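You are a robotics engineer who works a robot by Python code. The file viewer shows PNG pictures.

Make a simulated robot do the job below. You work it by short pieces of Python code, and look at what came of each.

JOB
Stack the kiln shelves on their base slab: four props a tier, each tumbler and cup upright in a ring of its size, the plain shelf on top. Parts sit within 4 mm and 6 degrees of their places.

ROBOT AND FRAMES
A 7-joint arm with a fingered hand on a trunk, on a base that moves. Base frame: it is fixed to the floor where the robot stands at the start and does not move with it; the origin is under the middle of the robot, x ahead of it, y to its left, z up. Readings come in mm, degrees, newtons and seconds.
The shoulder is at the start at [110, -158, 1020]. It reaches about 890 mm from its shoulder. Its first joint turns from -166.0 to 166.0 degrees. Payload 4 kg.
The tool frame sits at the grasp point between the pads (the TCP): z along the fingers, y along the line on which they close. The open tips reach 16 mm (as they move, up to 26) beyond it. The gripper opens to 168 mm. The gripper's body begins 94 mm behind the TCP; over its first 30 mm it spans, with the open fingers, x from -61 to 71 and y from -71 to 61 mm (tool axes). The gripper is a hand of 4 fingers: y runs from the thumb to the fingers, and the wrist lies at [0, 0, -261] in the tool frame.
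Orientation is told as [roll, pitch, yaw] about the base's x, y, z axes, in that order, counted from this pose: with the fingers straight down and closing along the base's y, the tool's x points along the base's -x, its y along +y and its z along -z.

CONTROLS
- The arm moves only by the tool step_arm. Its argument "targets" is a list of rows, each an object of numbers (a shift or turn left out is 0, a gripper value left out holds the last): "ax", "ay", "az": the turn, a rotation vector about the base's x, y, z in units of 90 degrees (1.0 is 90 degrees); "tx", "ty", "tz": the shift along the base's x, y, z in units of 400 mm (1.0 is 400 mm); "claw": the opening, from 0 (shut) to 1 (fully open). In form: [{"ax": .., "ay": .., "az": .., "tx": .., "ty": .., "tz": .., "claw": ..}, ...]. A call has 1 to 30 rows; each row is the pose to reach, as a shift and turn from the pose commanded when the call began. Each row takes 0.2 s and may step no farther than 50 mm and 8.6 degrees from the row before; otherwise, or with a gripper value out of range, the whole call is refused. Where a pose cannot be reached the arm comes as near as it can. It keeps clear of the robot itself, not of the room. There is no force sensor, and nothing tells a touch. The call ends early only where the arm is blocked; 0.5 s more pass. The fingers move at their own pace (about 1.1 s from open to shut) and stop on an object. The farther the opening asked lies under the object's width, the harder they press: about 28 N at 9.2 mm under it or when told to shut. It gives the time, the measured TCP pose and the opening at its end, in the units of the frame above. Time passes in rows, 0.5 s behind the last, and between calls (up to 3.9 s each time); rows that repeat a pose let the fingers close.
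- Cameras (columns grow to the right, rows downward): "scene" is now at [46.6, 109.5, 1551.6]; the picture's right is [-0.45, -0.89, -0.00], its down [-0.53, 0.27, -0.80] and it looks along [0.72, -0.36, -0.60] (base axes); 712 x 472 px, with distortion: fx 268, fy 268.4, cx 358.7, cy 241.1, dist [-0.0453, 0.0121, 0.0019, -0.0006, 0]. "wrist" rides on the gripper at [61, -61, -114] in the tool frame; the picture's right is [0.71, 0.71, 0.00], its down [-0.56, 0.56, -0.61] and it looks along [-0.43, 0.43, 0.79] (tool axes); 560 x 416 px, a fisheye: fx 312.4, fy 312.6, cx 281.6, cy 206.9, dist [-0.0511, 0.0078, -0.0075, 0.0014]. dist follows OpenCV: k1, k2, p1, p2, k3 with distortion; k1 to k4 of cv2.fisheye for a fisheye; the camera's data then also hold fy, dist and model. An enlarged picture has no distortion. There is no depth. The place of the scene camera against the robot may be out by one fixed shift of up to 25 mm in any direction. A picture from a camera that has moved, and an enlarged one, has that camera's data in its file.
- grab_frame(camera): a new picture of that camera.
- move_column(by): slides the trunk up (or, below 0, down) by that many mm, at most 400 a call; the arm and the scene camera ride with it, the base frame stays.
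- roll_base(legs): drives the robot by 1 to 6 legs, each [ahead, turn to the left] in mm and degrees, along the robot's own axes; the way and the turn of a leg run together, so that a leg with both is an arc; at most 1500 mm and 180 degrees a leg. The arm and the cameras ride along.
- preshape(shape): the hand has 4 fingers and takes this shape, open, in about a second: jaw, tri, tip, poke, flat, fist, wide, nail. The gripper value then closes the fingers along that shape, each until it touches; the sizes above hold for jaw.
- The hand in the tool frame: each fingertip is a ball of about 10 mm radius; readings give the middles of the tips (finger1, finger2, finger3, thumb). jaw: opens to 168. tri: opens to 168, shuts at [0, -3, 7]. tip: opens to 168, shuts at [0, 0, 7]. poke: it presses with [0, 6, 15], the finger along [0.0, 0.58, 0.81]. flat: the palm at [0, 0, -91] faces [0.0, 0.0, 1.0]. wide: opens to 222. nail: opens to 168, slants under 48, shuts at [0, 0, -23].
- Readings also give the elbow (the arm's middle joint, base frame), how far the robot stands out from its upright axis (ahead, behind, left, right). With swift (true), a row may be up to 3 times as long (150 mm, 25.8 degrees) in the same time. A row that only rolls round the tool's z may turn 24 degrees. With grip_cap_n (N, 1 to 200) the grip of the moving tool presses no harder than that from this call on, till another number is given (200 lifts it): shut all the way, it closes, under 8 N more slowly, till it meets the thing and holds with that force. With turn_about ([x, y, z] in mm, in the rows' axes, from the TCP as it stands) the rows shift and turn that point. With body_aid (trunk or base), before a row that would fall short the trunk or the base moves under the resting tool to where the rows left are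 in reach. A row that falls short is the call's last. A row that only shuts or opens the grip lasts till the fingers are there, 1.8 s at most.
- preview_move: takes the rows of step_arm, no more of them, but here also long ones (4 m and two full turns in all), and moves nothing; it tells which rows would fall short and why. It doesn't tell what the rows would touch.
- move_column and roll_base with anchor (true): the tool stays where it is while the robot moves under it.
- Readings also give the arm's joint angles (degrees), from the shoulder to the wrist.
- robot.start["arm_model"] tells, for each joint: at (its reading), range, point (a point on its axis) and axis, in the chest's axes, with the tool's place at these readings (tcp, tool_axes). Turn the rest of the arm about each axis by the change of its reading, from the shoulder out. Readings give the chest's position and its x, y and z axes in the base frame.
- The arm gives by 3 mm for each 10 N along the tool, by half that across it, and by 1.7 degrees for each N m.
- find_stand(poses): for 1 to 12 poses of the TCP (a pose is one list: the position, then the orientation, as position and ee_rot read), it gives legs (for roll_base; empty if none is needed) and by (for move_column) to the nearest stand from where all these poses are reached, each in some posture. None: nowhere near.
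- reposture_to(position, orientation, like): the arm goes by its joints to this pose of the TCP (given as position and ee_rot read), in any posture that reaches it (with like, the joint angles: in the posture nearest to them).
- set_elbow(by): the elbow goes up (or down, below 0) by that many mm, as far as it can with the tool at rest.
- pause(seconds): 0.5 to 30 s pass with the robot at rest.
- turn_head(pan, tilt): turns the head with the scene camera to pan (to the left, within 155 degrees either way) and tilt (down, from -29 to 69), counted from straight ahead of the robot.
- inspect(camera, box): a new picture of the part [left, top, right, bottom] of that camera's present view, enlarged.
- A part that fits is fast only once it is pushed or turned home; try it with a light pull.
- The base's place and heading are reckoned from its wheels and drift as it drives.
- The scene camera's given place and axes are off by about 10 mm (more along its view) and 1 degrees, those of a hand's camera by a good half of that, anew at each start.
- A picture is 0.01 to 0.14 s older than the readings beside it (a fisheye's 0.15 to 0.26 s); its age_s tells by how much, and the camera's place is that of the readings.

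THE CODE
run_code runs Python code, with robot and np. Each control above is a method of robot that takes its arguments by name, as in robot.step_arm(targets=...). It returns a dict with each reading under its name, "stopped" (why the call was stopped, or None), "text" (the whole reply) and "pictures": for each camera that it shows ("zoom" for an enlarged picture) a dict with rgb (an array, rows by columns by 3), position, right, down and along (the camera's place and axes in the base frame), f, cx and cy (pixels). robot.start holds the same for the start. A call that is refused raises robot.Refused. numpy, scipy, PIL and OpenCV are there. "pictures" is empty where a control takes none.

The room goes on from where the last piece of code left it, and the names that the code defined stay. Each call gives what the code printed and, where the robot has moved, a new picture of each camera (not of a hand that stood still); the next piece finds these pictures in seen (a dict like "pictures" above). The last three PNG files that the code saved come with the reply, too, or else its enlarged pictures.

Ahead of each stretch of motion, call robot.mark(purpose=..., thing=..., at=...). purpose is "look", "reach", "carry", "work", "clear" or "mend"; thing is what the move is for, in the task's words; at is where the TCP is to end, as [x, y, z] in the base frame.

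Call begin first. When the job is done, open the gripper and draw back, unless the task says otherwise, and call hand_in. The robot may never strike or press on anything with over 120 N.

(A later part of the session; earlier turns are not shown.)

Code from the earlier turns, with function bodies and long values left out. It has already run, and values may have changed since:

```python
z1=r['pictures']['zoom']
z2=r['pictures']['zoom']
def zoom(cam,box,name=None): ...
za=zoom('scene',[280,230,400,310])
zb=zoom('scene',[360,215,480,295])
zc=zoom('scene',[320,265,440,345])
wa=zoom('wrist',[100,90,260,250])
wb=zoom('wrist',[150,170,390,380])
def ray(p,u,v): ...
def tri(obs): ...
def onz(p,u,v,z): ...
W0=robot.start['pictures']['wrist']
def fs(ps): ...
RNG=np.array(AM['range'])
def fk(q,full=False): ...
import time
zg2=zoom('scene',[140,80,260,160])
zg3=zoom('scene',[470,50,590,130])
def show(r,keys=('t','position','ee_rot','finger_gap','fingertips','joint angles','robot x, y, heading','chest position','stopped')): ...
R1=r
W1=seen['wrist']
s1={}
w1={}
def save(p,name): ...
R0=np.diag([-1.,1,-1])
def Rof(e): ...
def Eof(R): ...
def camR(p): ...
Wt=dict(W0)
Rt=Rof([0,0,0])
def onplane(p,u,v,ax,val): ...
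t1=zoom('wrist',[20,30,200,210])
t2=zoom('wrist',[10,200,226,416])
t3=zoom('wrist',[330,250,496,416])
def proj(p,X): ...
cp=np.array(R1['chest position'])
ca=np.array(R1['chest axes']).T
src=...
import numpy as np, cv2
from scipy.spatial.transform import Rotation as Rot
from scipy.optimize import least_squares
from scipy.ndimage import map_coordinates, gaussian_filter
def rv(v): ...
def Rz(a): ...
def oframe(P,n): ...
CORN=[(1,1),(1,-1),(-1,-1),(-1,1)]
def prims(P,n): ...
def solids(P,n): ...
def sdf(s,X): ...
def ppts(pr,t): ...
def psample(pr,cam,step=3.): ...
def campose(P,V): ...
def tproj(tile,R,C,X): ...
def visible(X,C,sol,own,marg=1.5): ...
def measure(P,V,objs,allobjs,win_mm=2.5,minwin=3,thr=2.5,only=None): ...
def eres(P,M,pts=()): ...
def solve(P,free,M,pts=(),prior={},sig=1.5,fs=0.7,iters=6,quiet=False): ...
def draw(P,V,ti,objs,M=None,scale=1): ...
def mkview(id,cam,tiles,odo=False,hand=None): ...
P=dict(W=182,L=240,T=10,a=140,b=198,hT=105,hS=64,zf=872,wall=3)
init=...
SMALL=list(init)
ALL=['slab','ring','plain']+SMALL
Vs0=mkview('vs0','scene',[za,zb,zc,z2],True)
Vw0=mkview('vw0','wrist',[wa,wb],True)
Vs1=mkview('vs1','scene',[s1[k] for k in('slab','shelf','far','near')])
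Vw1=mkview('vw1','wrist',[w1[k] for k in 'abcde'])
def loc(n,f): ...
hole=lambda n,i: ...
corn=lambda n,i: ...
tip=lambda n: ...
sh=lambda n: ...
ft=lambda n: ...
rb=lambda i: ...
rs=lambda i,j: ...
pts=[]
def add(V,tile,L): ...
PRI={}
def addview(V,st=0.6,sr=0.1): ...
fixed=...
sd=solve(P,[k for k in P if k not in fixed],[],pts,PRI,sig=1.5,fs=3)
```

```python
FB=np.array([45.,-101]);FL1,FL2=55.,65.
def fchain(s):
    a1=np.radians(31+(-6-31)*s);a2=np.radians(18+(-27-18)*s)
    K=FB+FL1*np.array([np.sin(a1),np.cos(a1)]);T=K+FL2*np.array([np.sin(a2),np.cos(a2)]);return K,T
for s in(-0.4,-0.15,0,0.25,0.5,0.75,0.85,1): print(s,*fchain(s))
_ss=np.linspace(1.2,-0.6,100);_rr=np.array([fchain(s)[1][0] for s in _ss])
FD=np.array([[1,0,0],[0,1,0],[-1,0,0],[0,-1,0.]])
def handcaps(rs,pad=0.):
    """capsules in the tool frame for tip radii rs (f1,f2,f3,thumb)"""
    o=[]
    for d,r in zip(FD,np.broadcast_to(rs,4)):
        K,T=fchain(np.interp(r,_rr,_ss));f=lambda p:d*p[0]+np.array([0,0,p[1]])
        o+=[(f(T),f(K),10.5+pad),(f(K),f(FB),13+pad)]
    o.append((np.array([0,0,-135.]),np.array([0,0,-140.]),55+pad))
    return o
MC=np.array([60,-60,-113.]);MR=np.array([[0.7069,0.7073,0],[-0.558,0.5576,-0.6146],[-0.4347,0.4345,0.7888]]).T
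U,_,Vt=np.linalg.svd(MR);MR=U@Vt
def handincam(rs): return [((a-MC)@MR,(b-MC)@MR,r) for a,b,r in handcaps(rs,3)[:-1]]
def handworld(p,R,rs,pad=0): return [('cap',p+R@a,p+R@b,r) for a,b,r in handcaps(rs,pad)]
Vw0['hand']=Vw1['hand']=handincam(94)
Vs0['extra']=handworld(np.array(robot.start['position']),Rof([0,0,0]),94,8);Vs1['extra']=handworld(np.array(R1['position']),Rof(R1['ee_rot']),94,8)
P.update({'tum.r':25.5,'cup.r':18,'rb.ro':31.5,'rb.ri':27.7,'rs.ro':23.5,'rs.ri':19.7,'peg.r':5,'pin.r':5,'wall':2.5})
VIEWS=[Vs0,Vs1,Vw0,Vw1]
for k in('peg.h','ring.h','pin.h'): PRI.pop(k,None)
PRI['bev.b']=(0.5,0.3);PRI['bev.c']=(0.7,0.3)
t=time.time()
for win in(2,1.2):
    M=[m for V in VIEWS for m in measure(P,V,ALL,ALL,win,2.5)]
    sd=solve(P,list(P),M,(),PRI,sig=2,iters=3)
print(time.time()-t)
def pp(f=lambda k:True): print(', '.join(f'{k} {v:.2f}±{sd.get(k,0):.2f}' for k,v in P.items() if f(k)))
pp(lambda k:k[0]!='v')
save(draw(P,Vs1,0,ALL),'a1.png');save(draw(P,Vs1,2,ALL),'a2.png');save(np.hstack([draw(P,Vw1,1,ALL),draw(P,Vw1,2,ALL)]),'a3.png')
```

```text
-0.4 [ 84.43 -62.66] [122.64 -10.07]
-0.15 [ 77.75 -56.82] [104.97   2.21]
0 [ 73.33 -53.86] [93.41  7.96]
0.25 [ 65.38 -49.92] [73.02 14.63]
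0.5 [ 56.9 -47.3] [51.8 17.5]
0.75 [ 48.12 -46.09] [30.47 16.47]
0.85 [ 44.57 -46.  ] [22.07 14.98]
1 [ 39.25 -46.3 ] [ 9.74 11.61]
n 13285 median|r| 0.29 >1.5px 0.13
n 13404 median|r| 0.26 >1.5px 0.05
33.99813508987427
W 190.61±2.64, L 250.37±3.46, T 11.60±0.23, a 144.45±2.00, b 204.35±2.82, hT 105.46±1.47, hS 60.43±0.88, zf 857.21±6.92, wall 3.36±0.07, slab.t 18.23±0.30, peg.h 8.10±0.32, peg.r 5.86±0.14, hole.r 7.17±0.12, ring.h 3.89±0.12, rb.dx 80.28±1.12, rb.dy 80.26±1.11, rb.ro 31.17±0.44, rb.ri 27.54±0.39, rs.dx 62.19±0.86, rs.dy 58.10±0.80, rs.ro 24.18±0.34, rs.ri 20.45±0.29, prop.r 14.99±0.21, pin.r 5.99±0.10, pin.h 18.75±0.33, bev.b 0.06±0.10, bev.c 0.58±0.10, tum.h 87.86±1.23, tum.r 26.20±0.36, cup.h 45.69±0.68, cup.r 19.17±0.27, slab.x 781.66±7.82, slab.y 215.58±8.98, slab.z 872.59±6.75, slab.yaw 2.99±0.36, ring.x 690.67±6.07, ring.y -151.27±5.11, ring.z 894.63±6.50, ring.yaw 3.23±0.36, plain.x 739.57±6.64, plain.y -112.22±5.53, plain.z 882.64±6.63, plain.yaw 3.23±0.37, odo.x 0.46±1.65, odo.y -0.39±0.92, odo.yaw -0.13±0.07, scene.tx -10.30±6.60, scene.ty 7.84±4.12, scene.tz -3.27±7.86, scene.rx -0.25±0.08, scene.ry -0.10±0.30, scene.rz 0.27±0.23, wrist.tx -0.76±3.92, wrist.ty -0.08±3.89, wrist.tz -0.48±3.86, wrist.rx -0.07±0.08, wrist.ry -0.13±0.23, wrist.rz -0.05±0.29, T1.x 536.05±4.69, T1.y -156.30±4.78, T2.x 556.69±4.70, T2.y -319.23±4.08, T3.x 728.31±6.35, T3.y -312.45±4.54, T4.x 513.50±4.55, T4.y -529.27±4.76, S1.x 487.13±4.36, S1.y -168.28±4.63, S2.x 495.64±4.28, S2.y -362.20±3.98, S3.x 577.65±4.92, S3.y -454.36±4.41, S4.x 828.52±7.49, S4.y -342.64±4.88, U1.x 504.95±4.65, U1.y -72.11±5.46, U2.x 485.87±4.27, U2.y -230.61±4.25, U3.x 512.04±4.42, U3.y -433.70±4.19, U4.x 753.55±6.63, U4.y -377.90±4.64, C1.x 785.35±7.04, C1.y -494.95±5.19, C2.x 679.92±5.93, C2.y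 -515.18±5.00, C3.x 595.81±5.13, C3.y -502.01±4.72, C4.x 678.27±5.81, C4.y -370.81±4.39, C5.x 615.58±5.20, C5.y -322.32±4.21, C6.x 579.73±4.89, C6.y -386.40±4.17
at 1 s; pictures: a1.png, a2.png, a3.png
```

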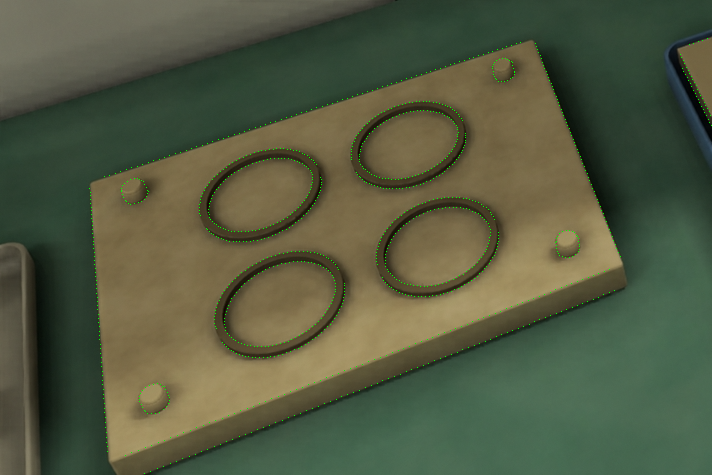

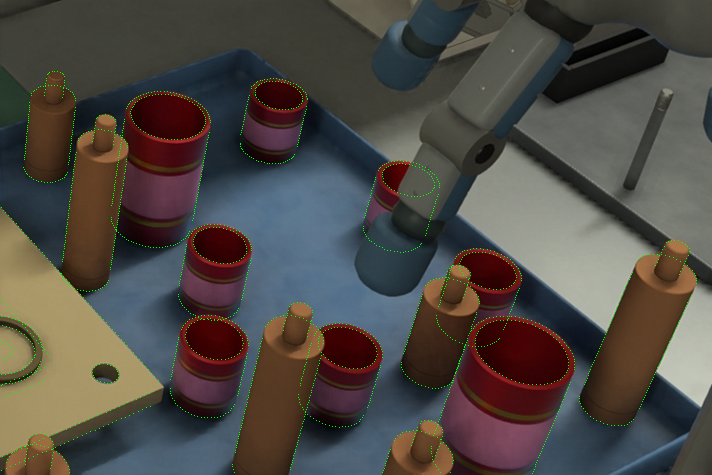

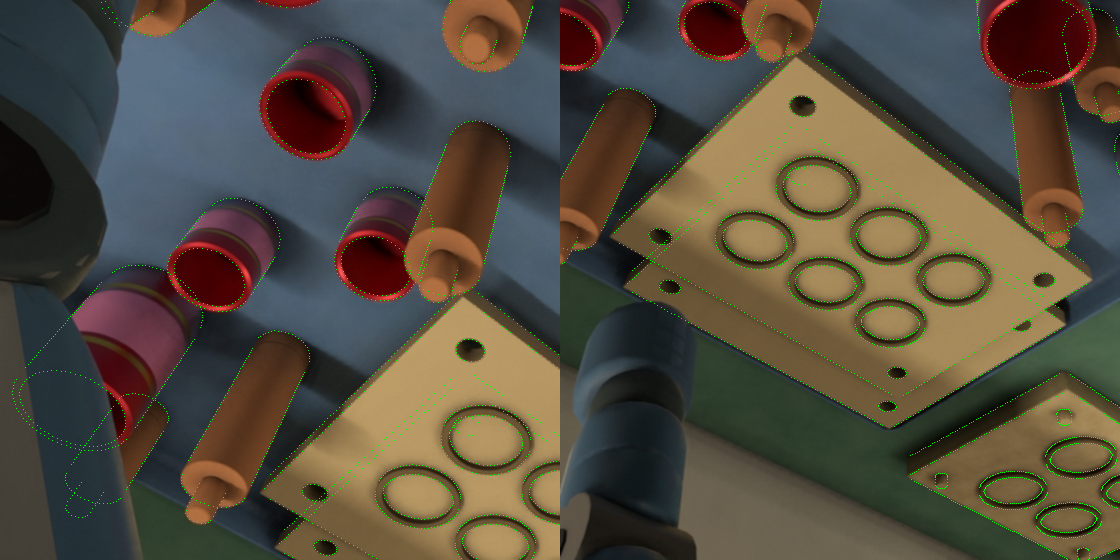

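```python
src2=r'''
def Rtool(al,th,yaw):
    a=np.radians(al);ax=np.array([np.sin(a),-np.cos(a),0])
    return rv(ax*th)@Rz(yaw)@R0
def pose(s):
    """s = [gx,gy,gz, alpha,theta,yaw, gap, tipz]"""
    R=Rtool(*s[3:6]);return np.array(s[:3])-R[:,2]*s[7],R
def St(G,al,th,yaw,gap,tz=15.): return np.array([*G,al,th,yaw,gap,tz],float)
def plan(ways,vmax=42.,acc=14.,blend=35.,v0=6.,v1=4.,wmax=7.5,slow=None):
    W=[np.array(w,float) for w in ways]
    def dist(a,b):
        (p,R),(q,Q)=pose(a),pose(b)
        return max(np.linalg.norm(p-q),np.degrees(Rot.from_matrix(Q@R.T).magnitude())*vmax/wmax,1e-6)
    D=[dist(a,b) for a,b in zip(W,W[1:])];pts=[W[0]]
    for i in range(1,len(W)):
        if i<len(W)-1:
            b=blend[i-1] if np.ndim(blend) else blend
            A=W[i]+(W[i-1]-W[i])*min(0.5 if i>1 else 1,b/D[i-1]);B=W[i]+(W[i+1]-W[i])*min(0.5 if i<len(W)-2 else 1,b/D[i])
            s=pts[-1];pts+=[s+(A-s)*t for t in np.linspace(0,1,25)[1:]]
            pts+=[(1-t)**2*A+2*t*(1-t)*W[i]+t*t*B for t in np.linspace(0,1,16)[1:]]
        else:
            s=pts[-1];pts+=[s+(W[i]-s)*t for t in np.linspace(0,1,25)[1:]]
    pts=np.array(pts);S=np.concatenate([[0],np.cumsum([dist(a,b) for a,b in zip(pts,pts[1:])])])
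    s=np.linspace(0,S[-1],600);v=np.minimum(vmax,np.minimum(np.sqrt(v0**2+2*acc*s),np.sqrt(v1**2+2*acc*0.7*(S[-1]-s))))
    T=np.concatenate([[0],np.cumsum(np.diff(s)/(0.5*(v[1:]+v[:-1])))]);n=max(1,int(np.ceil(T[-1])))
    si=np.interp(np.linspace(0,T[-1],n+1)[1:],T,s)
    return np.stack([np.interp(si,S,pts[:,k]) for k in range(8)],1)
GAPMAX=168.
def rowsof(states,base=None):
    p0,Q0=base or CMD;rows=[]
    for s in states:
        p,R=pose(s);a=np.degrees(Rot.from_matrix(R@Q0.T).as_rotvec())/90;d=(p-p0)/400
        rows.append(dict(ax=float(a[0]),ay=float(a[1]),az=float(a[2]),tx=float(d[0]),ty=float(d[1]),tz=float(d[2]),claw=float(np.clip(s[6]/GAPMAX,0,1))))
    return rows
LOG=[]
def fkw(r):
    cp=np.array(r['chest position']);ca=np.array(r['chest axes']).T;p,Rf,pts=fk(r['joint angles'],True)
    return cp+ca@p,ca@Rf,cp+pts@ca.T
def report(r):
    p,R=CMD;pm=np.array(r['position']);Rm=Rof(r['ee_rot']);pf,Rf,_=fkw(r)
    print('t',r['t'],'stopped',r['stopped'],'| cmd',p,'| read-cmd',pm-p,np.degrees(Rot.from_matrix(Rm@R.T).as_rotvec()),'| fk-cmd',pf-p,np.degrees(Rot.from_matrix(Rf@R.T).as_rotvec()))
    print('   gap',r['finger_gap'],r['fingertips'],'q',r['joint angles'],'chest z',r['chest position'][2])
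def go(states,**kw):
    global CMD,CUR,LAST
    states=np.atleast_2d(states)
    assert len(states)<=30,len(states)
    r=robot.step_arm(targets=rowsof(states),**kw)
    CUR=states[-1].copy();CMD=pose(CUR);LAST=r;LOG.append((CUR.copy(),{k:v for k,v in r.items() if k!='pictures'}));report(r)
    extra=[l for l in r['text'].split('\n') if l.split(':')[0] not in STD]
    if extra: print('   NOTE',extra)
    if r['stopped'] or np.linalg.norm(np.array(r['position'])-CMD[0])>6: raise RuntimeError('fell short: '+r['text'])
    return r
def prev(states):
    states=np.atleast_2d(states)
    if len(states)>30: states=states[np.round(np.linspace(0,len(states)-1,30)).astype(int)]
    r=robot.preview_move(targets=rowsof(states));print('preview:',r['text'].replace('\n',' | '));return r
def traysolids():
    R=Rz(TRAY['yaw']);C=np.array([TRAY['x'],TRAY['y'],P['zf']+TRAY['h']/2]);w,l,h=TRAY['w']/2,TRAY['l']/2,TRAY['h']/2
    return [('rim',('box',C+R@np.array([x,y,0]),R,np.array([a,b,h]))) for x,y,a,b in[(w,0,3,l),(-w,0,3,l),(0,l,w,3),(0,-l,w,3)]]+[('floor',('box',np.array([700,0,P['zf']-50]),np.eye(3),np.array([300,900,50.])))]
def handpts(rs):
    X=[];r=[]
    for a,b,rad in handcaps(rs):
        for t in np.linspace(0,1,9): X.append(a+(b-a)*t);r.append(rad)
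    X+=[np.array([64,-64,-122.]),np.array([45,-45,-135.])];r+=[24,24]
    return np.array(X),np.array(r)
def clear(states,ignore=(),held=None,mingap=0,rs=None,sub=3,start=None,top=4):
    states=np.atleast_2d(states)
    if start is not None: states=np.vstack([start,states])
    if len(states)>1: states=np.array([a+(b-a)*t for a,b in zip(states,states[1:]) for t in np.linspace(0,1,sub,endpoint=False)]+[states[-1]])
    sol=[(n,s) for n in ALL if n not in ignore and (not held or n!=held[0]) for s in solids(P,n)]+traysolids()
    HX=[];HR=[];OX=[]
    for s in states:
        p,R=pose(s);X,r=handpts(rs if rs is not None else max(s[6],mingap)/2+10);HX.append(p+X@R.T);HR.append(r)
        if held:
            n,gh=held;rad={'T':15,'S':15,'U':26,'C':19}[n[0]];a=np.linspace(0,2*np.pi,16,endpoint=False)
            OX.append(np.array([s[:3]+[rad*np.cos(t),rad*np.sin(t),-gh+z] for t in a for z in(0,20,40)]))
    HX=np.array(HX);HR=np.array(HR);o={}
    for n,so in sol:
        o[n]=min(o.get(n,1e9),float((sdf(so,HX)-HR).min()))
        if held and n not in held[2:] and n!='floor': o['~'+n]=min(o.get('~'+n,1e9),float(sdf(so,np.array(OX)).min()))
    return [(k,round(v,1)) for k,v in sorted(o.items(),key=lambda a:a[1])[:top]]
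def xy(n): return np.array([P[n+'.x'],P[n+'.y'],P.get(n+'.z',P['zf'])])
def up(s,dz,gap=None):
    s=np.array(s,float);s[2]+=dz
    if gap is not None: s[6]=gap
    return s
J1=np.array([162.5,4.5])
def az(p): return np.degrees(np.arctan2(p[1]-J1[1],p[0]-J1[0]))
def stretch(s):
    p,R=pose(s);w=p-261*R[:,2];return np.hypot(np.hypot(*(w[:2]-J1))-166,w[2]-1100)
'''
open('movelib.py','w').write(src2);exec(src2)
STD=[l.split(':')[0] for l in R1['text'].split('\n')]
def corrected(V,tile):
    R,C=campose(P,V);t=dict(tile);t.update(position=C,right=R[:,0],down=R[:,1],along=R[:,2]);return t
z1c=corrected(Vs0,z1)
for h in(15,20,25): print(h,[onz(z1c,u,v,P['zf']+h) for u,v in [(68,173),(437,43),(652,207),(210,436)]])
print(tri([(corrected(Vs0,z1),210,434),(corrected(Vw1,w1['d']),528,408)]),tri([(corrected(Vs0,z1),650,207),(corrected(Vw1,t1),403,35)]))
pf,Rf,_=fkw(R1);CMD=(pf,Rof([0,0,2.9]));CUR=St(pf-[0,0,15],-20,0,2.9,168)
print(CMD[0],pose(CUR)[0])
```

```text
15 [array([836.36,  21.75, 872.21]), array([ 869.81, -536.7 ,  872.21]), array([ 475.17, -557.23,  872.21]), array([441.7 ,   1.34, 872.21])]
20 [array([830.5 ,  22.5 , 877.21]), array([ 863.7 , -531.82,  877.21]), array([ 471.98, -552.2 ,  877.21]), array([438.77,   2.23, 877.21])]
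25 [array([824.64,  23.24, 882.21]), array([ 857.6 , -526.95,  882.21]), array([ 468.8 , -547.17,  882.21]), array([435.84,   3.12, 882.21])]
(array([440.23,   1.33, 876.83]), [0.5, 0.5]) (array([ 473.71, -551.9 ,  875.71]), [0.3, 0.3])
[ 446.34 -336.75 1138.72] [ 446.34 -336.75 1138.72]
at 1 s; pictures: none, as the robot has not moved
```

```python
TRAY=dict(x=651.,y=-265.,w=392.,l=555.,yaw=3.3,h=20.)
def peg(i,z=None):
    R,C=oframe(P,'slab');p=C+R@np.array([CORN[i][0]*P['a']/2,CORN[i][1]*P['b']/2,0]);return p
g=St(xy('T2')+[0,0,82],-25,16,-70,56)
hov=up(g,62,60)
path=plan([CUR,up(g,110,70),hov],blend=40)
print(len(path),clear(path,start=CUR),clear(plan([hov,g])),clear(up(g,0,30),ignore=['T2']))
prev(path)
pl=St(peg(0)+[0,0,82],25,16,-20,30)
print(stretch(pl),stretch(up(pl,30)),stretch(up(pl,70)))
prev([hov,g,up(g,60),St([700,-50,1000],0,16,-45,30),up(pl,30),pl,up(pl,70)])
```

```text
14 [('T2', 23.7), ('S2', 52.9), ('U2', 59.0), ('U3', 76.8)] [('T2', 11.4), ('S2', 17.0), ('U2', 31.4), ('C5', 32.1)] [('S2', 29.2), ('C5', 34.2), ('C6', 38.4), ('U2', 38.6)]
preview: would fall short: row 14 (row 14: the arm would meet the robot's body; short by 3.0 mm and 0.0 degrees; another posture of the arm reaches the last pose; with body_aid the robot looks for a place from which the rows are in reach) | fingertips at the last pose, as now bent (base frame): [[526.0, -231.0, 991.0], [641.0, -284.0, 1027.0], [585.0, -404.0, 1027.0], [471.0, -350.0, 991.0]]
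527.3466244783843 534.9657866894554 547.5219633655167
preview: every row is in reach | fingertips at the last pose, as now bent (base frame): [[763.0, 354.0, 1014.0], [877.0, 408.0, 1051.0], [933.0, 289.0, 1051.0], [818.0, 235.0, 1014.0]]
at 1 s; pictures: scene, wrist
```

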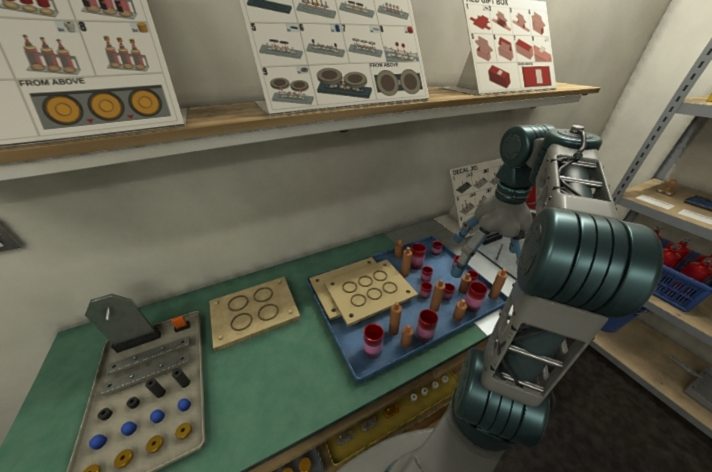

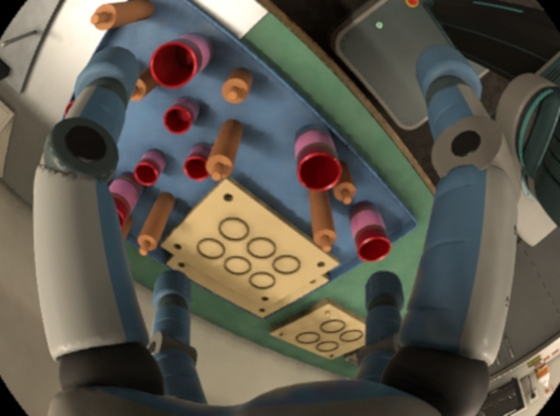

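```python
g=St(xy('T3')+[0,0,85],-25,16,-70,52)
hov=up(g,60,56)
path=plan([CUR,up(g,110,70),hov],blend=40)
print(len(path),clear(path,start=CUR),clear(plan([hov,g])),clear(up(g,0,30),ignore=['T3']))
for al in(-40,-30,-20,-10,0):
    gg=St(xy('T3')+[0,0,85],al,16,al-45,50);print(al,clear(plan([up(gg,60),gg])))
r=prev(np.vstack([path,plan([hov,g])]))
```

```text
14 [('T3', 22.3), ('U4', 52.2), ('C4', 83.5), ('T2', 83.8)] [('U4', -2.0), ('T3', 9.4), ('ring', 28.3), ('C4', 31.8)] [('U4', 8.9), ('ring', 34.0), ('C4', 39.9), ('plain', 63.6)]
-40 [('U4', 1.6), ('T3', 8.5), ('ring', 28.5), ('C4', 37.9)]
-30 [('U4', -0.6), ('T3', 8.5), ('ring', 28.6), ('C4', 34.1)]
-20 [('U4', -0.9), ('T3', 8.5), ('ring', 28.8), ('C4', 31.1)]
-10 [('U4', 0.7), ('T3', 8.5), ('C4', 29.1), ('ring', 29.2)]
0 [('U4', 4.1), ('T3', 8.5), ('C4', 28.2), ('ring', 30.1)]
preview: would fall short: row 17, 18 (row 17: joint 4, 5 at its end (1 is at the shoulder); short by 19.0 mm and 1.0 degrees; another posture of the arm reaches the last pose; with body_aid the robot looks for a place from which the rows are in reach) | fingertips at the last pose, as now bent (base frame): [[698.0, -224.0, 932.0], [813.0, -278.0, 968.0], [757.0, -397.0, 968.0], [643.0, -343.0, 932.0]]
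at 1 s; pictures: scene, wrist
```

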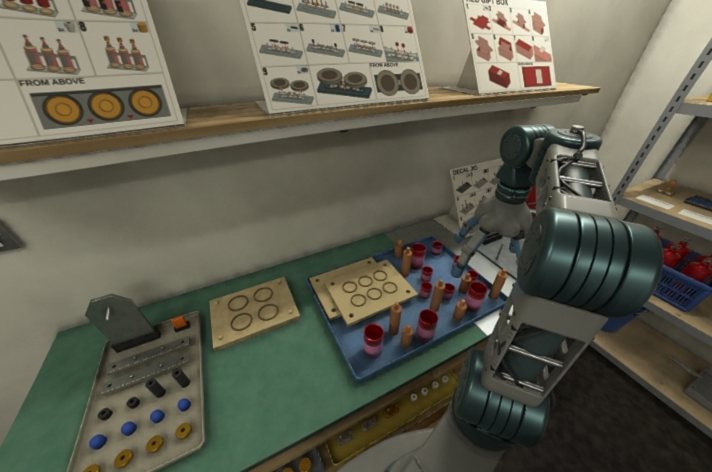

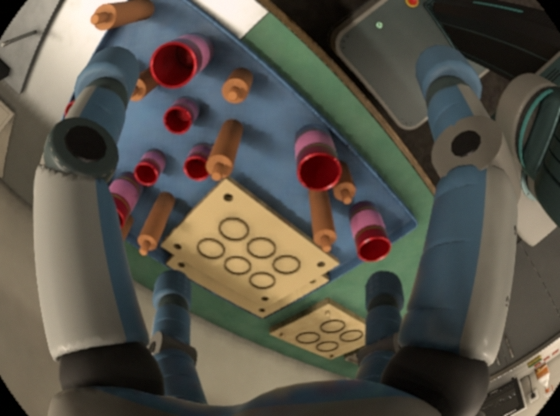

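```python
def ik(p,R,qi,j2=None,base=None):
    base=base or LAST;cp=np.array([base['chest position'][0],base['chest position'][1],1099.5]);ca=np.array(base['chest axes']).T
    def f(q):
        pp_,Rf=fk(q);e=np.concatenate([cp+ca@pp_-p,np.degrees(Rot.from_matrix(ca@Rf@R.T).as_rotvec())*4])
        return np.concatenate([e,0.002*(q-qi),[0 if j2 is None else 0.02*(q[1]-j2)],[0.01*q[4]]])
    s=least_squares(f,np.clip(qi,RNG[:,0]+1,RNG[:,1]-1),bounds=(RNG[:,0],RNG[:,1]));return s.x,np.linalg.norm(s.fun[:6])
LAST=R1
for al in(-57,-50,-42):
    g=St(xy('T4')+[0,0,85],al,16,al-45,52);hov=up(g,60,56)
    c=CUR.copy();c[3]=al
    path=plan([c,up(g,110,70),hov],blend=40)
    print(al,len(path),clear(path,start=c),clear(plan([hov,g])),ik(*pose(g),np.array([55,0,40,60,0,80,-45.])))
    r=prev(np.vstack([path,plan([hov,g])]))
```

```text
-57 18 [('T4', 22.3), ('U3', 48.2), ('S3', 73.0), ('C3', 94.6)] [('T4', 9.4), ('U3', 16.7), ('rim', 45.8), ('S3', 45.9)] (array([ 57.51,   2.91,  22.71,  99.03,  -0.22,  42.24, -45.35]), np.float64(0.0001549964226863061))
preview: would fall short: row 21, 22 (row 21: joint 4, 5 at its end (1 is at the shoulder); short by 20.0 mm and 1.0 degrees; another posture of the arm reaches the last pose; with body_aid the robot looks for a place from which the rows are in reach) | fingertips at the last pose, as now bent (base frame): [[534.0, -437.0, 932.0], [603.0, -543.0, 968.0], [493.0, -615.0, 968.0], [424.0, -509.0, 932.0]]
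-50 17 [('T4', 22.3), ('U3', 47.4), ('S3', 75.5), ('C3', 97.1)] [('T4', 9.4), ('U3', 15.9), ('rim', 45.8), ('C3', 46.8)] (array([ 64.34,  -5.02,  22.92,  98.73,  -2.42,  42.4 , -49.54]), np.float64(0.00018188684393365974))
preview: would fall short: row 20, 21 (row 20: joint 4, 5 at its end (1 is at the shoulder); short by 19.0 mm and 1.0 degrees; another posture of the arm reaches the last pose; with body_aid the robot looks for a place from which the rows are in reach) | fingertips at the last pose, as now bent (base frame): [[523.0, -436.0, 932.0], [604.0, -533.0, 968.0], [504.0, -617.0, 968.0], [422.0, -520.0, 932.0]]
-42 16 [('T4', 22.3), ('U3', 47.1), ('S3', 78.7), ('C3', 98.8)] [('T4', 9.4), ('U3', 16.3), ('C3', 45.2), ('rim', 45.7)] (array([ 71.56, -13.21,  24.01,  97.1 ,  -5.07,  43.18, -54.47]), np.float64(0.0002520668340563359))
preview: would fall short: row 19, 20 (row 19: the arm would meet the robot's body; short by 17.0 mm and 0.0 degrees; another posture of the arm reaches the last pose; with body_aid the robot looks for a place from which the rows are in reach) | fingertips at the last pose, as now bent (base frame): [[510.0, -436.0, 932.0], [604.0, -520.0, 968.0], [516.0, -618.0, 968.0], [422.0, -533.0, 932.0]]
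at 1 s; pictures: scene, wrist
```

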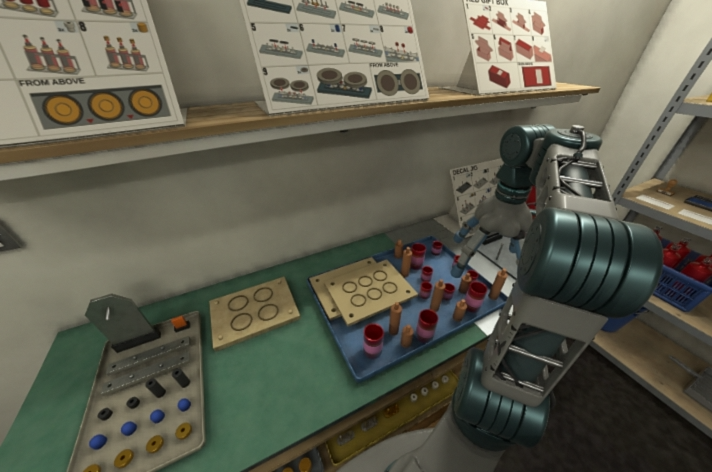

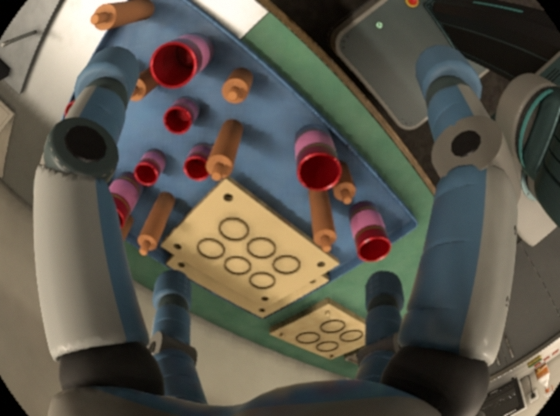

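```python
g=St(xy('T4')+[0,0,85],-56,16,-101,52);hov=up(g,100,168)
p,R=pose(hov);q,e=ik(p,R,np.array([57,0,20,90,0,50,-45.]),j2=0);print(q,e)
cp=np.array(R1['chest position']);ca=np.array(R1['chest axes']).T
for t in np.linspace(0,1,6):
    pp_,Rf=fk(np.array(R1['joint angles'])*(1-t)+q*t);print(cp+ca@pp_,Eof(ca@Rf))
print(clear(hov))
robot.mark(purpose='reach',thing='tall prop',at=pose(g)[0].round(1).tolist())
r=robot.reposture_to(position=p.tolist(),orientation=Eof(R).tolist(),like=q.tolist())
CUR=hov.copy();CMD=pose(CUR);LAST=r;LOG.append((CUR.copy(),{k:v for k,v in r.items() if k!='pictures'}));report(r);print(r['text'])
```

```text
[ 59.74  -0.    16.74  86.96  -0.5   60.29 -45.36] 4.01601055742731e-05
[ 446.34 -336.75 1138.72] [0.01 0.02 2.91]
[ 475.45 -365.14 1124.06] [  1.26  -3.6  -17.98]
[ 497.99 -399.96 1108.44] [  3.25  -6.35 -39.05]
[ 512.22 -439.69 1091.81] [  5.66  -8.39 -60.18]
[ 516.87 -482.39 1074.37] [  8.37  -9.96 -81.24]
[ 511.19 -525.84 1056.63] [  11.46  -11.24 -102.13]
[('U3', 75.3), ('T4', 90.1), ('S3', 93.3), ('S2', 111.7)]
t 3.1 stopped None | cmd [ 511.19 -525.84 1056.63] | read-cmd [ 0.01 -0.36  0.37] [-0.05  0.07 -0.08] | fk-cmd [ 0.01  0.86 -0.21] [ 0.04  0.13 -0.02]
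   gap 167.8 [[94.2, -0.3, 7.2], [0.6, 93.2, 6.2], [-93.2, -0.3, 6.7], [0.1, -93.5, 6.7]] q [60.4, -1.0, 16.9, 86.9, -0.1, 60.3, -45.4] chest z 1100.1
t: 3.1
position: [511.2, -526.2, 1057.0]
ee_rot: [11.4, -11.3, -102.2]
finger_gap: 167.8
shape: jaw
fingertips: [[94.2, -0.3, 7.2], [0.6, 93.2, 6.2], [-93.2, -0.3, 6.7], [0.1, -93.5, 6.7]]
joint angles: [60.4, -1.0, 16.9, 86.9, -0.1, 60.3, -45.4]
elbow: [312.0, -226.1, 1342.7]
trunk travel left (down, up): [-584.0, 6.0]
robot x, y, heading: [99.4, 0.5, 3.3]
stands out: [485.0, 259.0, 267.0, 653.0]
chest position: [103.1, 2.7, 1100.1]
chest axes: [[0.9987, 0.0504, 0.0001], [-0.0504, 0.9987, 0.0001], [-0.0001, -0.0001, 1.0]]
head pan, tilt: [-26.6, 36.7]
at 3 s; pictures: scene, wrist
```

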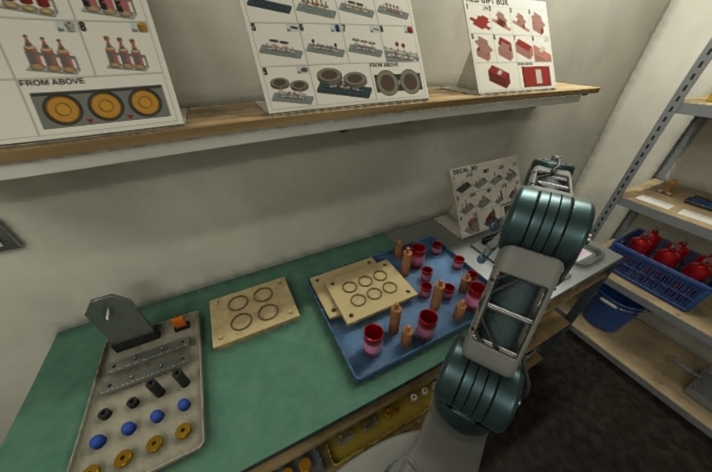

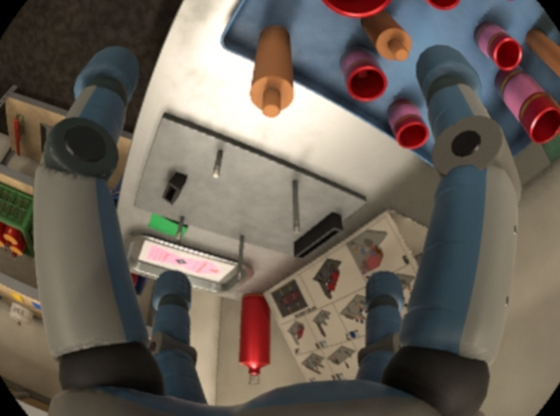

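```python
src3=r'''
def fullcam(p,V=None):
    V=V or dict(id='_',cam='wrist' if p.get('model')=='fisheye' else 'scene',R=camR(p),C=np.array(p['position'],float))
    return corrected(V,p)
def objpts(n):
    R,C=oframe(P,n);o=[]
    for pn,pr in prims(P,n).items():
        if pr[0]=='line': o+=list(ppts(pr,np.linspace(0,1,12))[0])
        elif pr[0]=='circ': o+=list(ppts(pr,np.linspace(0,2*np.pi,8,endpoint=False))[0])
    return np.array(o)
def tilesfor(cam,objs,size=130,maxn=9,pic=None):
    pic=pic or seen[cam];pc=fullcam(pic);h,w=pic['rgb'].shape[:2];X=np.vstack([objpts(n) for n in objs])
    X=X[((X-pc['position'])@pc['along'])>15];uv=proj(pc,X);uv=uv[(uv[:,0]>3)&(uv[:,0]<w-3)&(uv[:,1]>3)&(uv[:,1]<h-3)]
    sw,shh=(size,size) if cam=='wrist' else (size,int(size*2/3));T=[];m=12
    while len(uv)>3 and len(T)<maxn:
        best=None
        for x in range(0,w-sw+1,5):
            a=(uv[:,0]>x+(m if x>0 else 0))&(uv[:,0]<x+sw-(m if x<w-sw-5 else 0))
            if not a.any(): continue
            for y in range(0,h-shh+1,5):
                k=a&(uv[:,1]>y+(m if y>0 else 0))&(uv[:,1]<y+shh-(m if y<h-shh-5 else 0))
                if k.any():
                    sc=k.sum()-0.002*np.abs(uv[k].mean(0)-[x+sw/2,y+shh/2]).sum()
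                    if best is None or sc>best[0]: best=(sc,x,y,k)
        if best is None or best[3].sum()<4: break
        _,x,y,k=best;T.append(zoom(cam,[x,y,x+sw,y+shh]));uv=uv[~k]
    return T
def tipr(r=None): return [np.hypot(t[0],t[1]) for t in (r or LAST)['fingertips']]
def wview(id,objs,size=130,maxn=9):
    T=tilesfor('wrist',objs,size,maxn);V=mkview(id,'wrist',T,hand=handincam(tipr()));V['full']=seen['wrist'];V['state']=CUR.copy();V['rd']=LOG[-1][1];addview(V,0.6,0.12);return V
def sheet(V,objs,name='a1.png',cols=3,idx=None,k=1.):
    ims=[draw(P,V,i,objs) for i in (idx or range(len(V['tiles'])))][:9];h=max(i.shape[0] for i in ims);w=max(i.shape[1] for i in ims)
    cols=min(cols,len(ims));rows=-(-len(ims)//cols);o=np.zeros((rows*h,cols*w,3),np.uint8)
    for j,im in enumerate(ims): o[j//cols*h:j//cols*h+im.shape[0],j%cols*w:j%cols*w+im.shape[1]]=im
    save(o if k==1 else cv2.resize(o,None,fx=k,fy=k,interpolation=cv2.INTER_AREA),name)
def vk(V): return [V['id']+'.'+a for a in('tx','ty','tz','rx','ry','rz')]
'''
open('vislib.py','w').write(src3);exec(src3)
Vw2=wview('vw2',['T4','S3','C3','C2','C1','U4','S4','U3'])
sheet(Vw2,SMALL)
```

```text
at 3 s; pictures: a1.png
```

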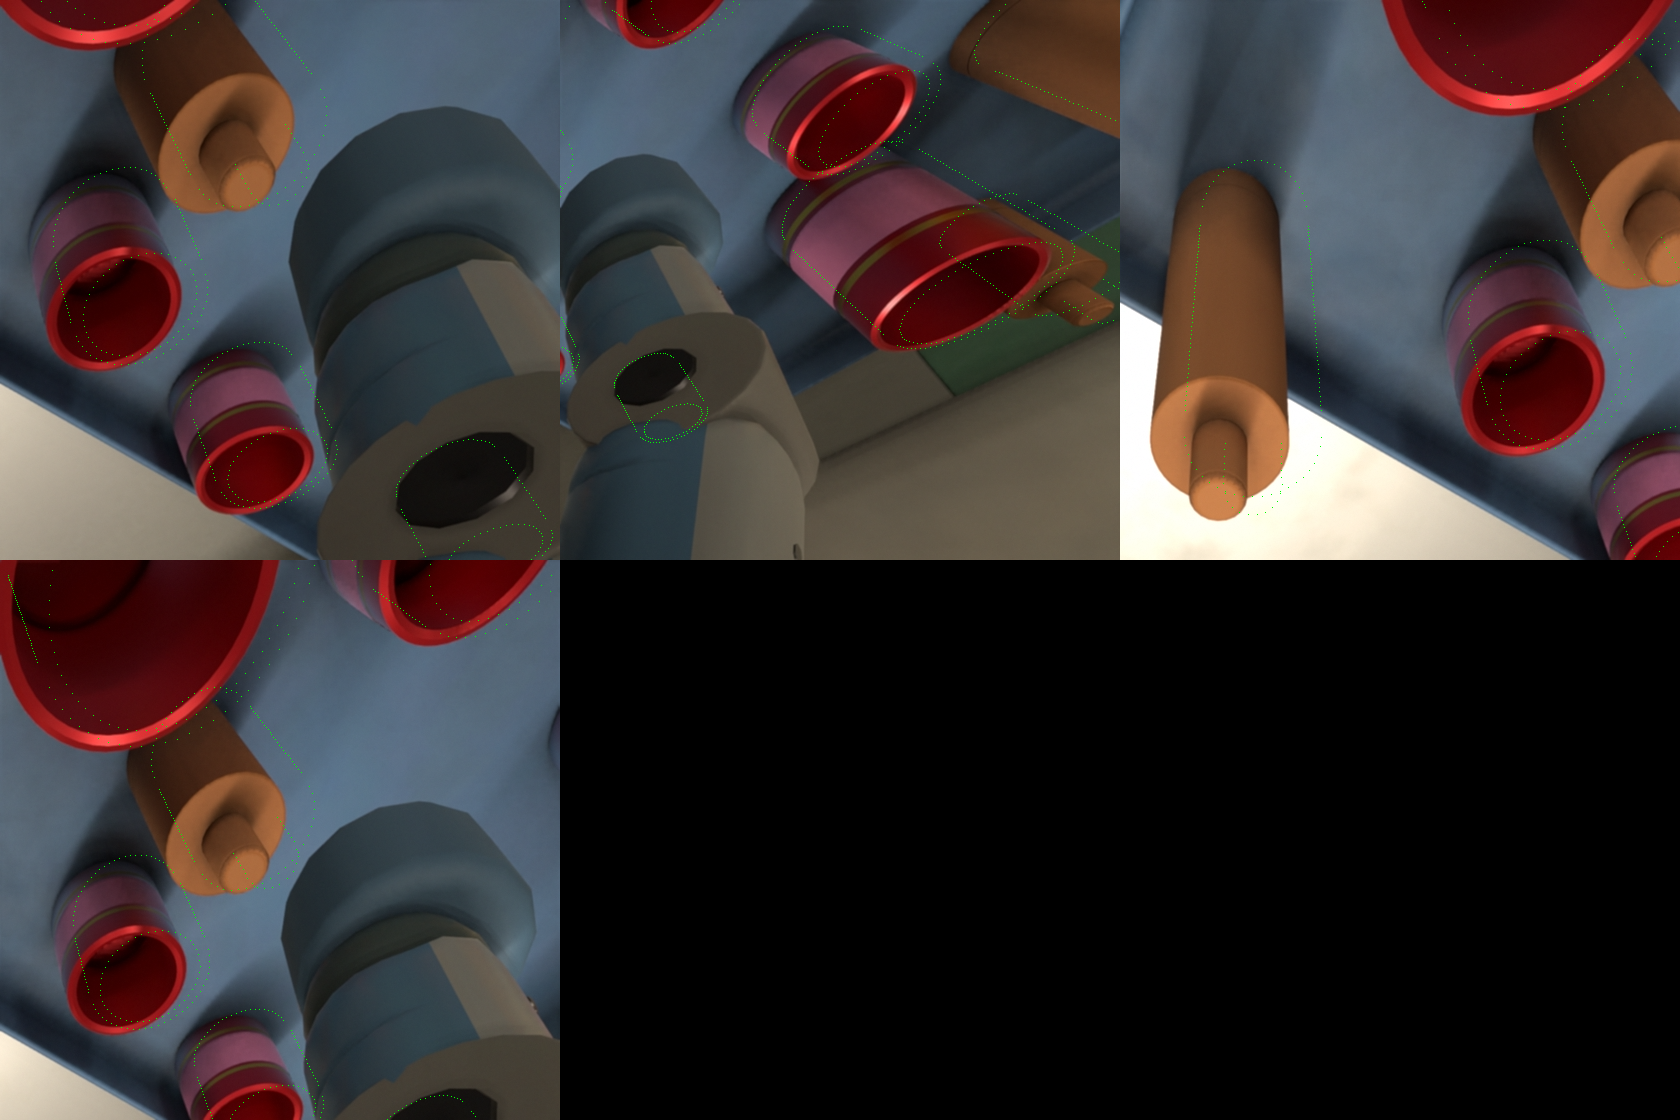

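```python
pts2=[];T_=Vw2['tiles']
for ti,L in [(0,[(tip('S3'),246,184),(tip('C3'),113,308),(tip('C2'),254,470)]),(1,[(tip('C4'),292,121),(tip('U4'),399,293)]),(2,[(tip('T4'),98,497),(sh('T4'),100,437)])]:
    for fn,u,v in L: pts2.append((Vw2,T_[ti],fn,np.array([u,v],float)))
# first only this view's pose, to start the edge search
PRI2={k:(0,10 if '.t' in k else 2) for k in vk(Vw2)}
solve(P,vk(Vw2),[],pts2,PRI2,fs=3);pp(lambda k:k.startswith('vw2'))
for win in(2,1):
    M2=measure(P,Vw2,SMALL,ALL,win,3);solve(P,vk(Vw2),M2,(),PRI2,sig=2,iters=3)
pp(lambda k:k.startswith('vw2'))
VIEWS.append(Vw2);M=M+M2
sd=solve(P,list(P),M,(),PRI,sig=2,iters=4)
pp()
sheet(Vw2,SMALL,idx=[0,1,2])
```

```text
n 14 median|r| 0.76 >1.5px 0.36
vw2.tx 5.82±0.00, vw2.rx 0.33±0.00, vw2.ty 3.79±0.00, vw2.ry -0.03±0.00, vw2.tz 0.29±0.00, vw2.rz -0.24±0.00
n 607 median|r| 0.46 >1.5px 0.23
n 692 median|r| 0.36 >1.5px 0.06
vw2.tx 5.25±0.00, vw2.rx 0.67±0.00, vw2.ty 1.92±0.00, vw2.ry -0.03±0.00, vw2.tz -0.59±0.00, vw2.rz 0.20±0.00
n 14096 median|r| 0.26 >1.5px 0.05
W 189.88±1.20, L 249.48±1.56, T 11.57±0.18, a 143.89±0.92, b 203.62±1.28, hT 105.09±0.71, hS 60.25±0.46, zf 858.36±4.53, wall 3.36±0.04, slab.t 18.15±0.19, peg.h 8.08±0.31, peg.r 5.83±0.12, hole.r 7.15±0.08, ring.h 3.89±0.11, rb.dx 79.97±0.52, rb.dy 79.96±0.52, rb.ro 31.05±0.21, rb.ri 27.44±0.19, rs.dx 61.94±0.40, rs.dy 57.89±0.37, rs.ro 24.09±0.16, rs.ri 20.38±0.14, prop.r 14.94±0.10, pin.r 5.96±0.06, pin.h 18.69±0.21, bev.b 0.06±0.08, bev.c 0.58±0.09, tum.h 87.64±0.59, tum.r 26.11±0.17, cup.h 45.53±0.37, cup.r 19.16±0.12, slab.x 782.10±4.01, slab.y 210.71±4.70, slab.z 873.58±4.48, slab.yaw 2.52±0.30, ring.x 688.44±2.26, ring.y -154.04±2.53, ring.z 895.63±4.41, ring.yaw 2.76±0.30, plain.x 737.48±2.61, plain.y -115.55±2.88, plain.z 883.64±4.45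, plain.yaw 2.76±0.30, odo.x 0.76±0.95, odo.y 0.42±0.84, odo.yaw -0.15±0.07, scene.tx -12.03±3.47, scene.ty 7.89±3.29, scene.tz -1.20±4.76, scene.rx -0.26±0.08, scene.ry 0.28±0.25, scene.rz 0.53±0.19, wrist.tx 1.92±0.73, wrist.ty -1.23±2.80, wrist.tz -1.36±2.71, wrist.rx 0.06±0.07, wrist.ry -0.33±0.21, wrist.rz 0.34±0.23, T1.x 534.35±1.70, T1.y -157.77±2.09, T2.x 553.59±1.17, T2.y -320.29±1.40, T3.x 724.65±2.07, T3.y -315.00±2.08, T4.x 508.87±0.92, T4.y -529.32±1.17, S1.x 485.49±1.57, S1.y -169.30±1.94, S2.x 492.39±0.82, S2.y -362.60±1.10, S3.x 573.38±1.14, S3.y -455.11±1.24, S4.x 824.27±2.64, S4.y -345.92±2.46, U1.x 504.02±2.04, U1.y -73.62±2.50, U2.x 483.72±1.28, U2.y -231.38±1.61, U3.x 508.09±0.79, U3.y -433.93±1.02, U4.x 749.11±2.17, U4.y -380.26±2.05, C1.x 779.98±2.39, C1.y -497.28±2.17, C2.x 674.86±1.78, C2.y -516.67±1.71, C3.x 591.18±1.28, C3.y -502.66±1.36, C4.x 674.19±1.72, C4.y -372.71±1.73, C5.x 612.19±1.45, C5.y -323.85±1.59, C6.x 575.96±1.16, C6.y -387.43±1.30, vs0.tx 0.11±0.54, vs0.rx 0.01±0.07, vs0.ty 0.36±0.52, vs0.ry 0.01±0.07, vs0.tz 0.02±0.46, vs0.rz 0.02±0.08, vs1.tx -0.09±0.54, vs1.rx -0.00±0.07, vs1.ty -0.34±0.52, vs1.ry -0.00±0.07, vs1.tz -0.03±0.46, vs1.rz -0.03±0.08, vw0.tx -0.04±0.55, vw0.rx 0.02±0.07, vw0.ty -0.29±0.52, vw0.ry -0.06±0.07, vw0.tz 0.07±0.44, vw0.rz -0.02±0.08, vw1.tx -0.01±0.54, vw1.rx 0.04±0.06, vw1.ty 0.27±0.52, vw1.ry -0.17±0.07, vw1.tz -0.01±0.44, vw1.rz -0.05±0.07, vw2.tx 0.03±0.60, vw2.rx 0.33±0.08, vw2.ty 0.00±0.60, vw2.ry 0.03±0.08, vw2.tz -0.05±0.56, vw2.rz 0.11±0.07
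at 3 s; pictures: a1.png
```

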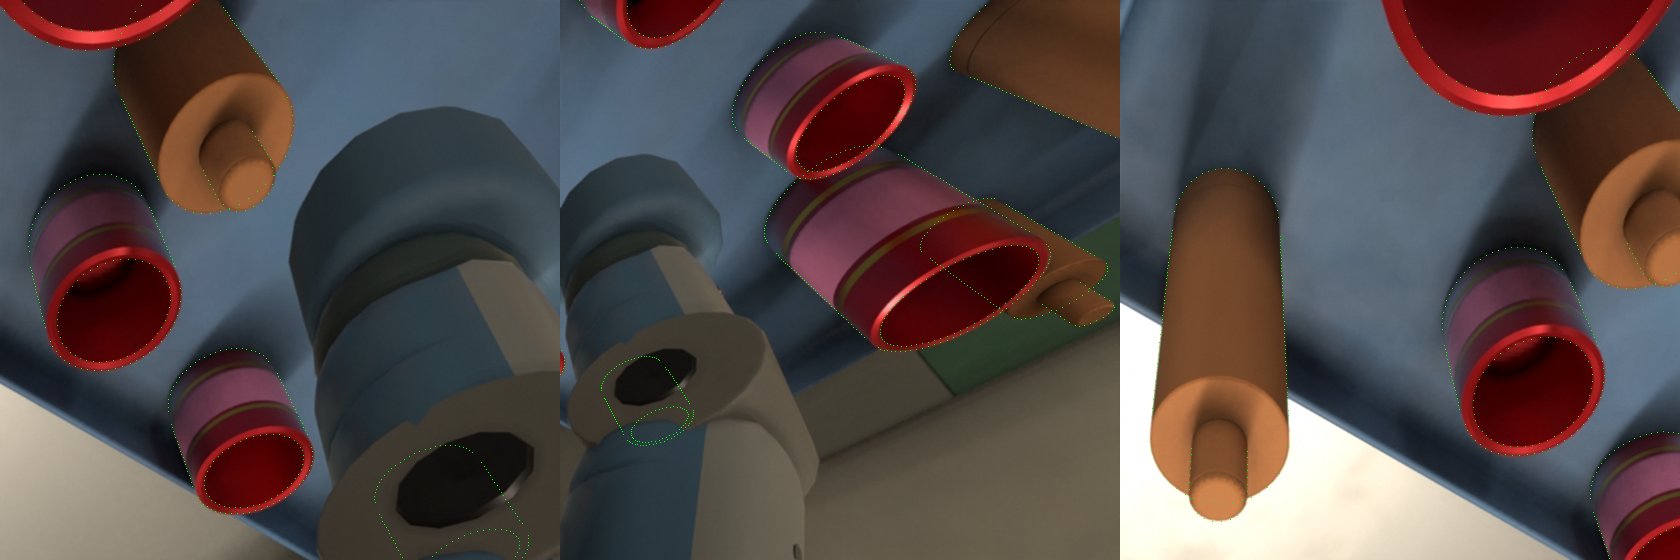

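```python
for k,v in {'W':190,'L':250,'a':144,'b':204,'rb.dx':80,'rb.dy':80,'rs.dx':62,'rs.dy':58}.items(): PRI[k]=(v,0.25)
sd=solve(P,list(P),M,(),PRI,sig=2,iters=3);pp(lambda k:k[:2] in('T4','zf','wr'))
g=St(xy('T4')+[0,0,85],-56,16,-101,52)
path=plan([CUR,g],vmax=26,acc=9);path[:,6]=np.maximum(52,168-36*np.arange(1,len(path)+1))
print(len(path),clear(path,start=CUR));prev(path)
r=go(path)
Vw3=wview('vw3',['T4','C3','C2'],maxn=4);sheet(Vw3,SMALL)
```

```text
n 14096 median|r| 0.26 >1.5px 0.05
zf 857.74±3.84, wrist.tx 1.96±0.68, wrist.ty -1.28±2.79, wrist.tz -1.34±2.70, wrist.rx 0.06±0.07, wrist.ry -0.32±0.21, wrist.rz 0.33±0.23, T4.x 509.00±0.69, T4.y -529.44±1.03
7 [('T4', 8.2), ('U3', 16.5), ('rim', 45.5), ('S3', 46.4)]
preview: every row is in reach | fingertips at the last pose, as now bent (base frame): [[527.0, -438.0, 932.0], [598.0, -543.0, 969.0], [489.0, -617.0, 969.0], [418.0, -512.0, 932.0]]
t 5.0 stopped None | cmd [ 506.69 -526.02  957.16] | read-cmd [-0.29 -0.38 -0.46] [-0.05  0.07  0.02] | fk-cmd [-0.89  0.07  0.01] [-0.1   0.17  0.02]
   gap 53.5 [[38.0, 0.2, 7.1], [1.3, 37.7, 6.7], [-38.3, -0.3, 6.7], [0.1, -36.9, 7.1]] q [60.4, -0.3, 22.3, 99.7, -0.2, 42.0, -46.1] chest z 1100.1
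   NOTE ["joints allow a turn about the tool's z of: [220.0, -130.0]"]
at 5 s; pictures: scene, wrist, a1.png
```

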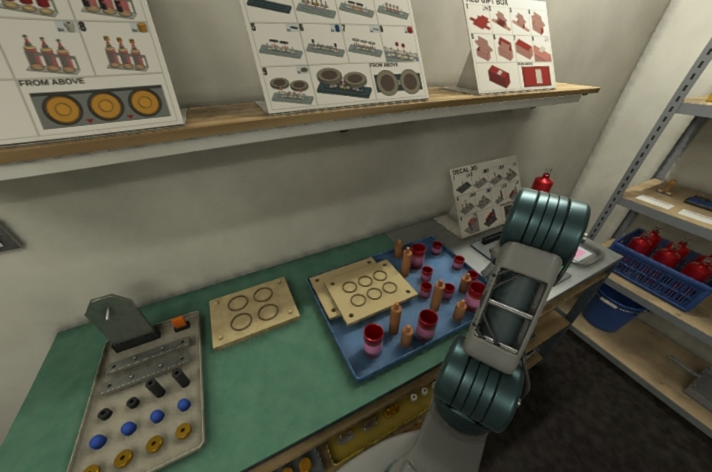

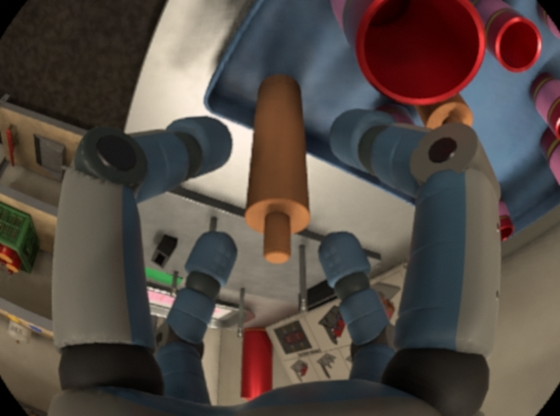

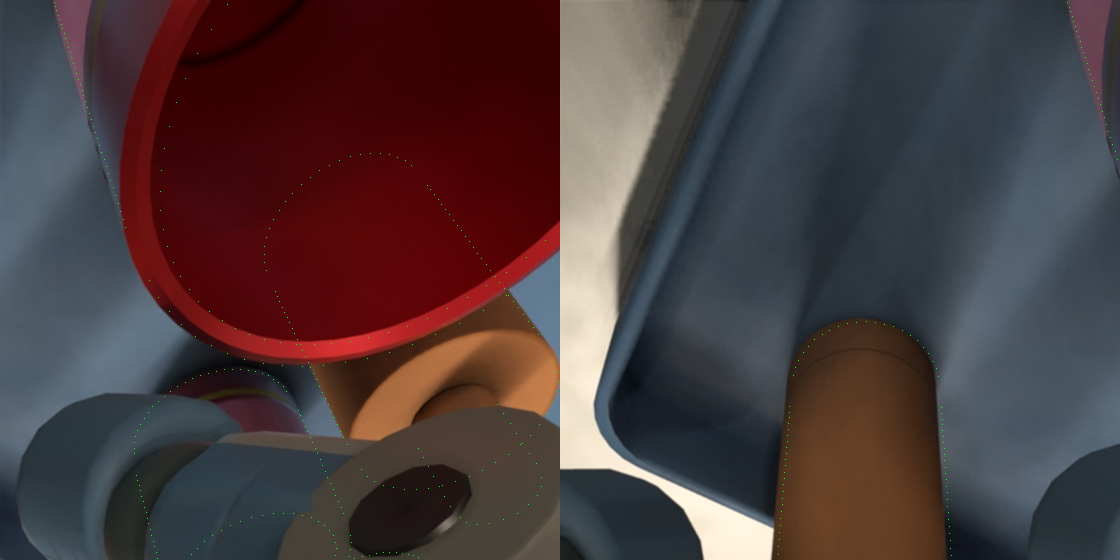

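```python
def ftip(r): return np.array([r,min(7.,FB[1]+np.sqrt(max(118.6**2-(r-FB[0])**2,1)))])
def handcaps(rs,pad=0.):
    o=[]
    for d,r in zip(FD,np.broadcast_to(rs,4)):
        T=ftip(r);v=T-FB;D=np.linalg.norm(v);a=np.arctan2(v[0],v[1])+np.arccos(min(1,(FL1**2+D*D-FL2**2)/(2*FL1*D)))
        K=FB+FL1*np.array([np.sin(a),np.cos(a)]);f=lambda p:d*p[0]+np.array([0,0,p[1]])
        o+=[(f(T),f(K),10.5+pad),(f(K),f(FB),13+pad)]
    o.append((np.array([0,0,-135.]),np.array([0,0,-140.]),55+pad))
    return o
print('hub',onplane(Wt,115,152,0,11),onplane(Wt,443,150,1,-11),handcaps(38)[0])
def St(G,al,th,yaw,gap,tz=7.): return np.array([*G,al,th,yaw,gap,tz],float)
p,R=CMD;CUR=St(p+R[:,2]*7,*CUR[3:7]);print(CUR,pose(CUR)[0],p)
Vw3['tiles']=[zoom('wrist',[220,60,340,180]),zoom('wrist',[220,160,340,280]),zoom('wrist',[320,0,460,140]),zoom('wrist',[430,0,560,130])]
Vw3['hand']=handincam(tipr())
for win in(1.5,0.8):
    M3=measure(P,Vw3,SMALL,ALL,win,3);solve(P,vk(Vw3),M3,(),{k:(0,3 if '.t' in k else 1) for k in vk(Vw3)},sig=2,iters=3)
VIEWS.append(Vw3);M=M+M3
sd=solve(P,list(P),M,(),PRI,sig=2,iters=3);pp(lambda k:k[:2] in('T4','zf','wr','vw'))
sheet(Vw3,SMALL,cols=2)
R,C=campose(P,Vw3);p,Rt=CMD;print('cam in cmd tool',Rt.T@(C-p))
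```

```text
hub [ 11.   -67.01 -53.77] [ 66.3  -11.   -51.97] (array([38.,  0.,  7.]), array([ 67.61,   0.  , -50.86]), 10.5)
[ 507.77 -527.62  950.43  -56.     16.   -101.     52.      7.  ] [ 506.69 -526.02  957.16] [ 506.69 -526.02  957.16]
n 482 median|r| 0.66 >1.5px 0.28
n 548 median|r| 0.48 >1.5px 0.15
n 14644 median|r| 0.26 >1.5px 0.05
zf 857.89±3.83, wrist.tx 2.61±0.61, wrist.ty -1.50±2.78, wrist.tz -1.46±2.69, wrist.rx 0.05±0.06, wrist.ry -0.26±0.20, wrist.rz 0.23±0.20, T4.x 508.70±0.61, T4.y -528.81±0.97, vw0.tx -0.06±0.54, vw0.rx 0.03±0.06, vw0.ty -0.32±0.52, vw0.ry -0.05±0.06, vw0.tz 0.20±0.39, vw0.rz 0.00±0.07, vw1.tx 0.01±0.54, vw1.rx 0.06±0.06, vw1.ty 0.35±0.52, vw1.ry -0.15±0.06, vw1.tz 0.19±0.34, vw1.rz -0.03±0.06, vw2.tx -0.85±0.43, vw2.rx 0.36±0.07, vw2.ty -0.05±0.44, vw2.ry 0.02±0.07, vw2.tz 0.16±0.35, vw2.rz 0.15±0.06, vw3.tx 0.90±0.43, vw3.rx -0.06±0.07, vw3.ty 0.01±0.44, vw3.ry 0.05±0.07, vw3.tz -0.54±0.35, vw3.rz -0.10±0.06
cam in cmd tool [  64.06  -59.56 -113.12]
at 5 s; pictures: a1.png
```

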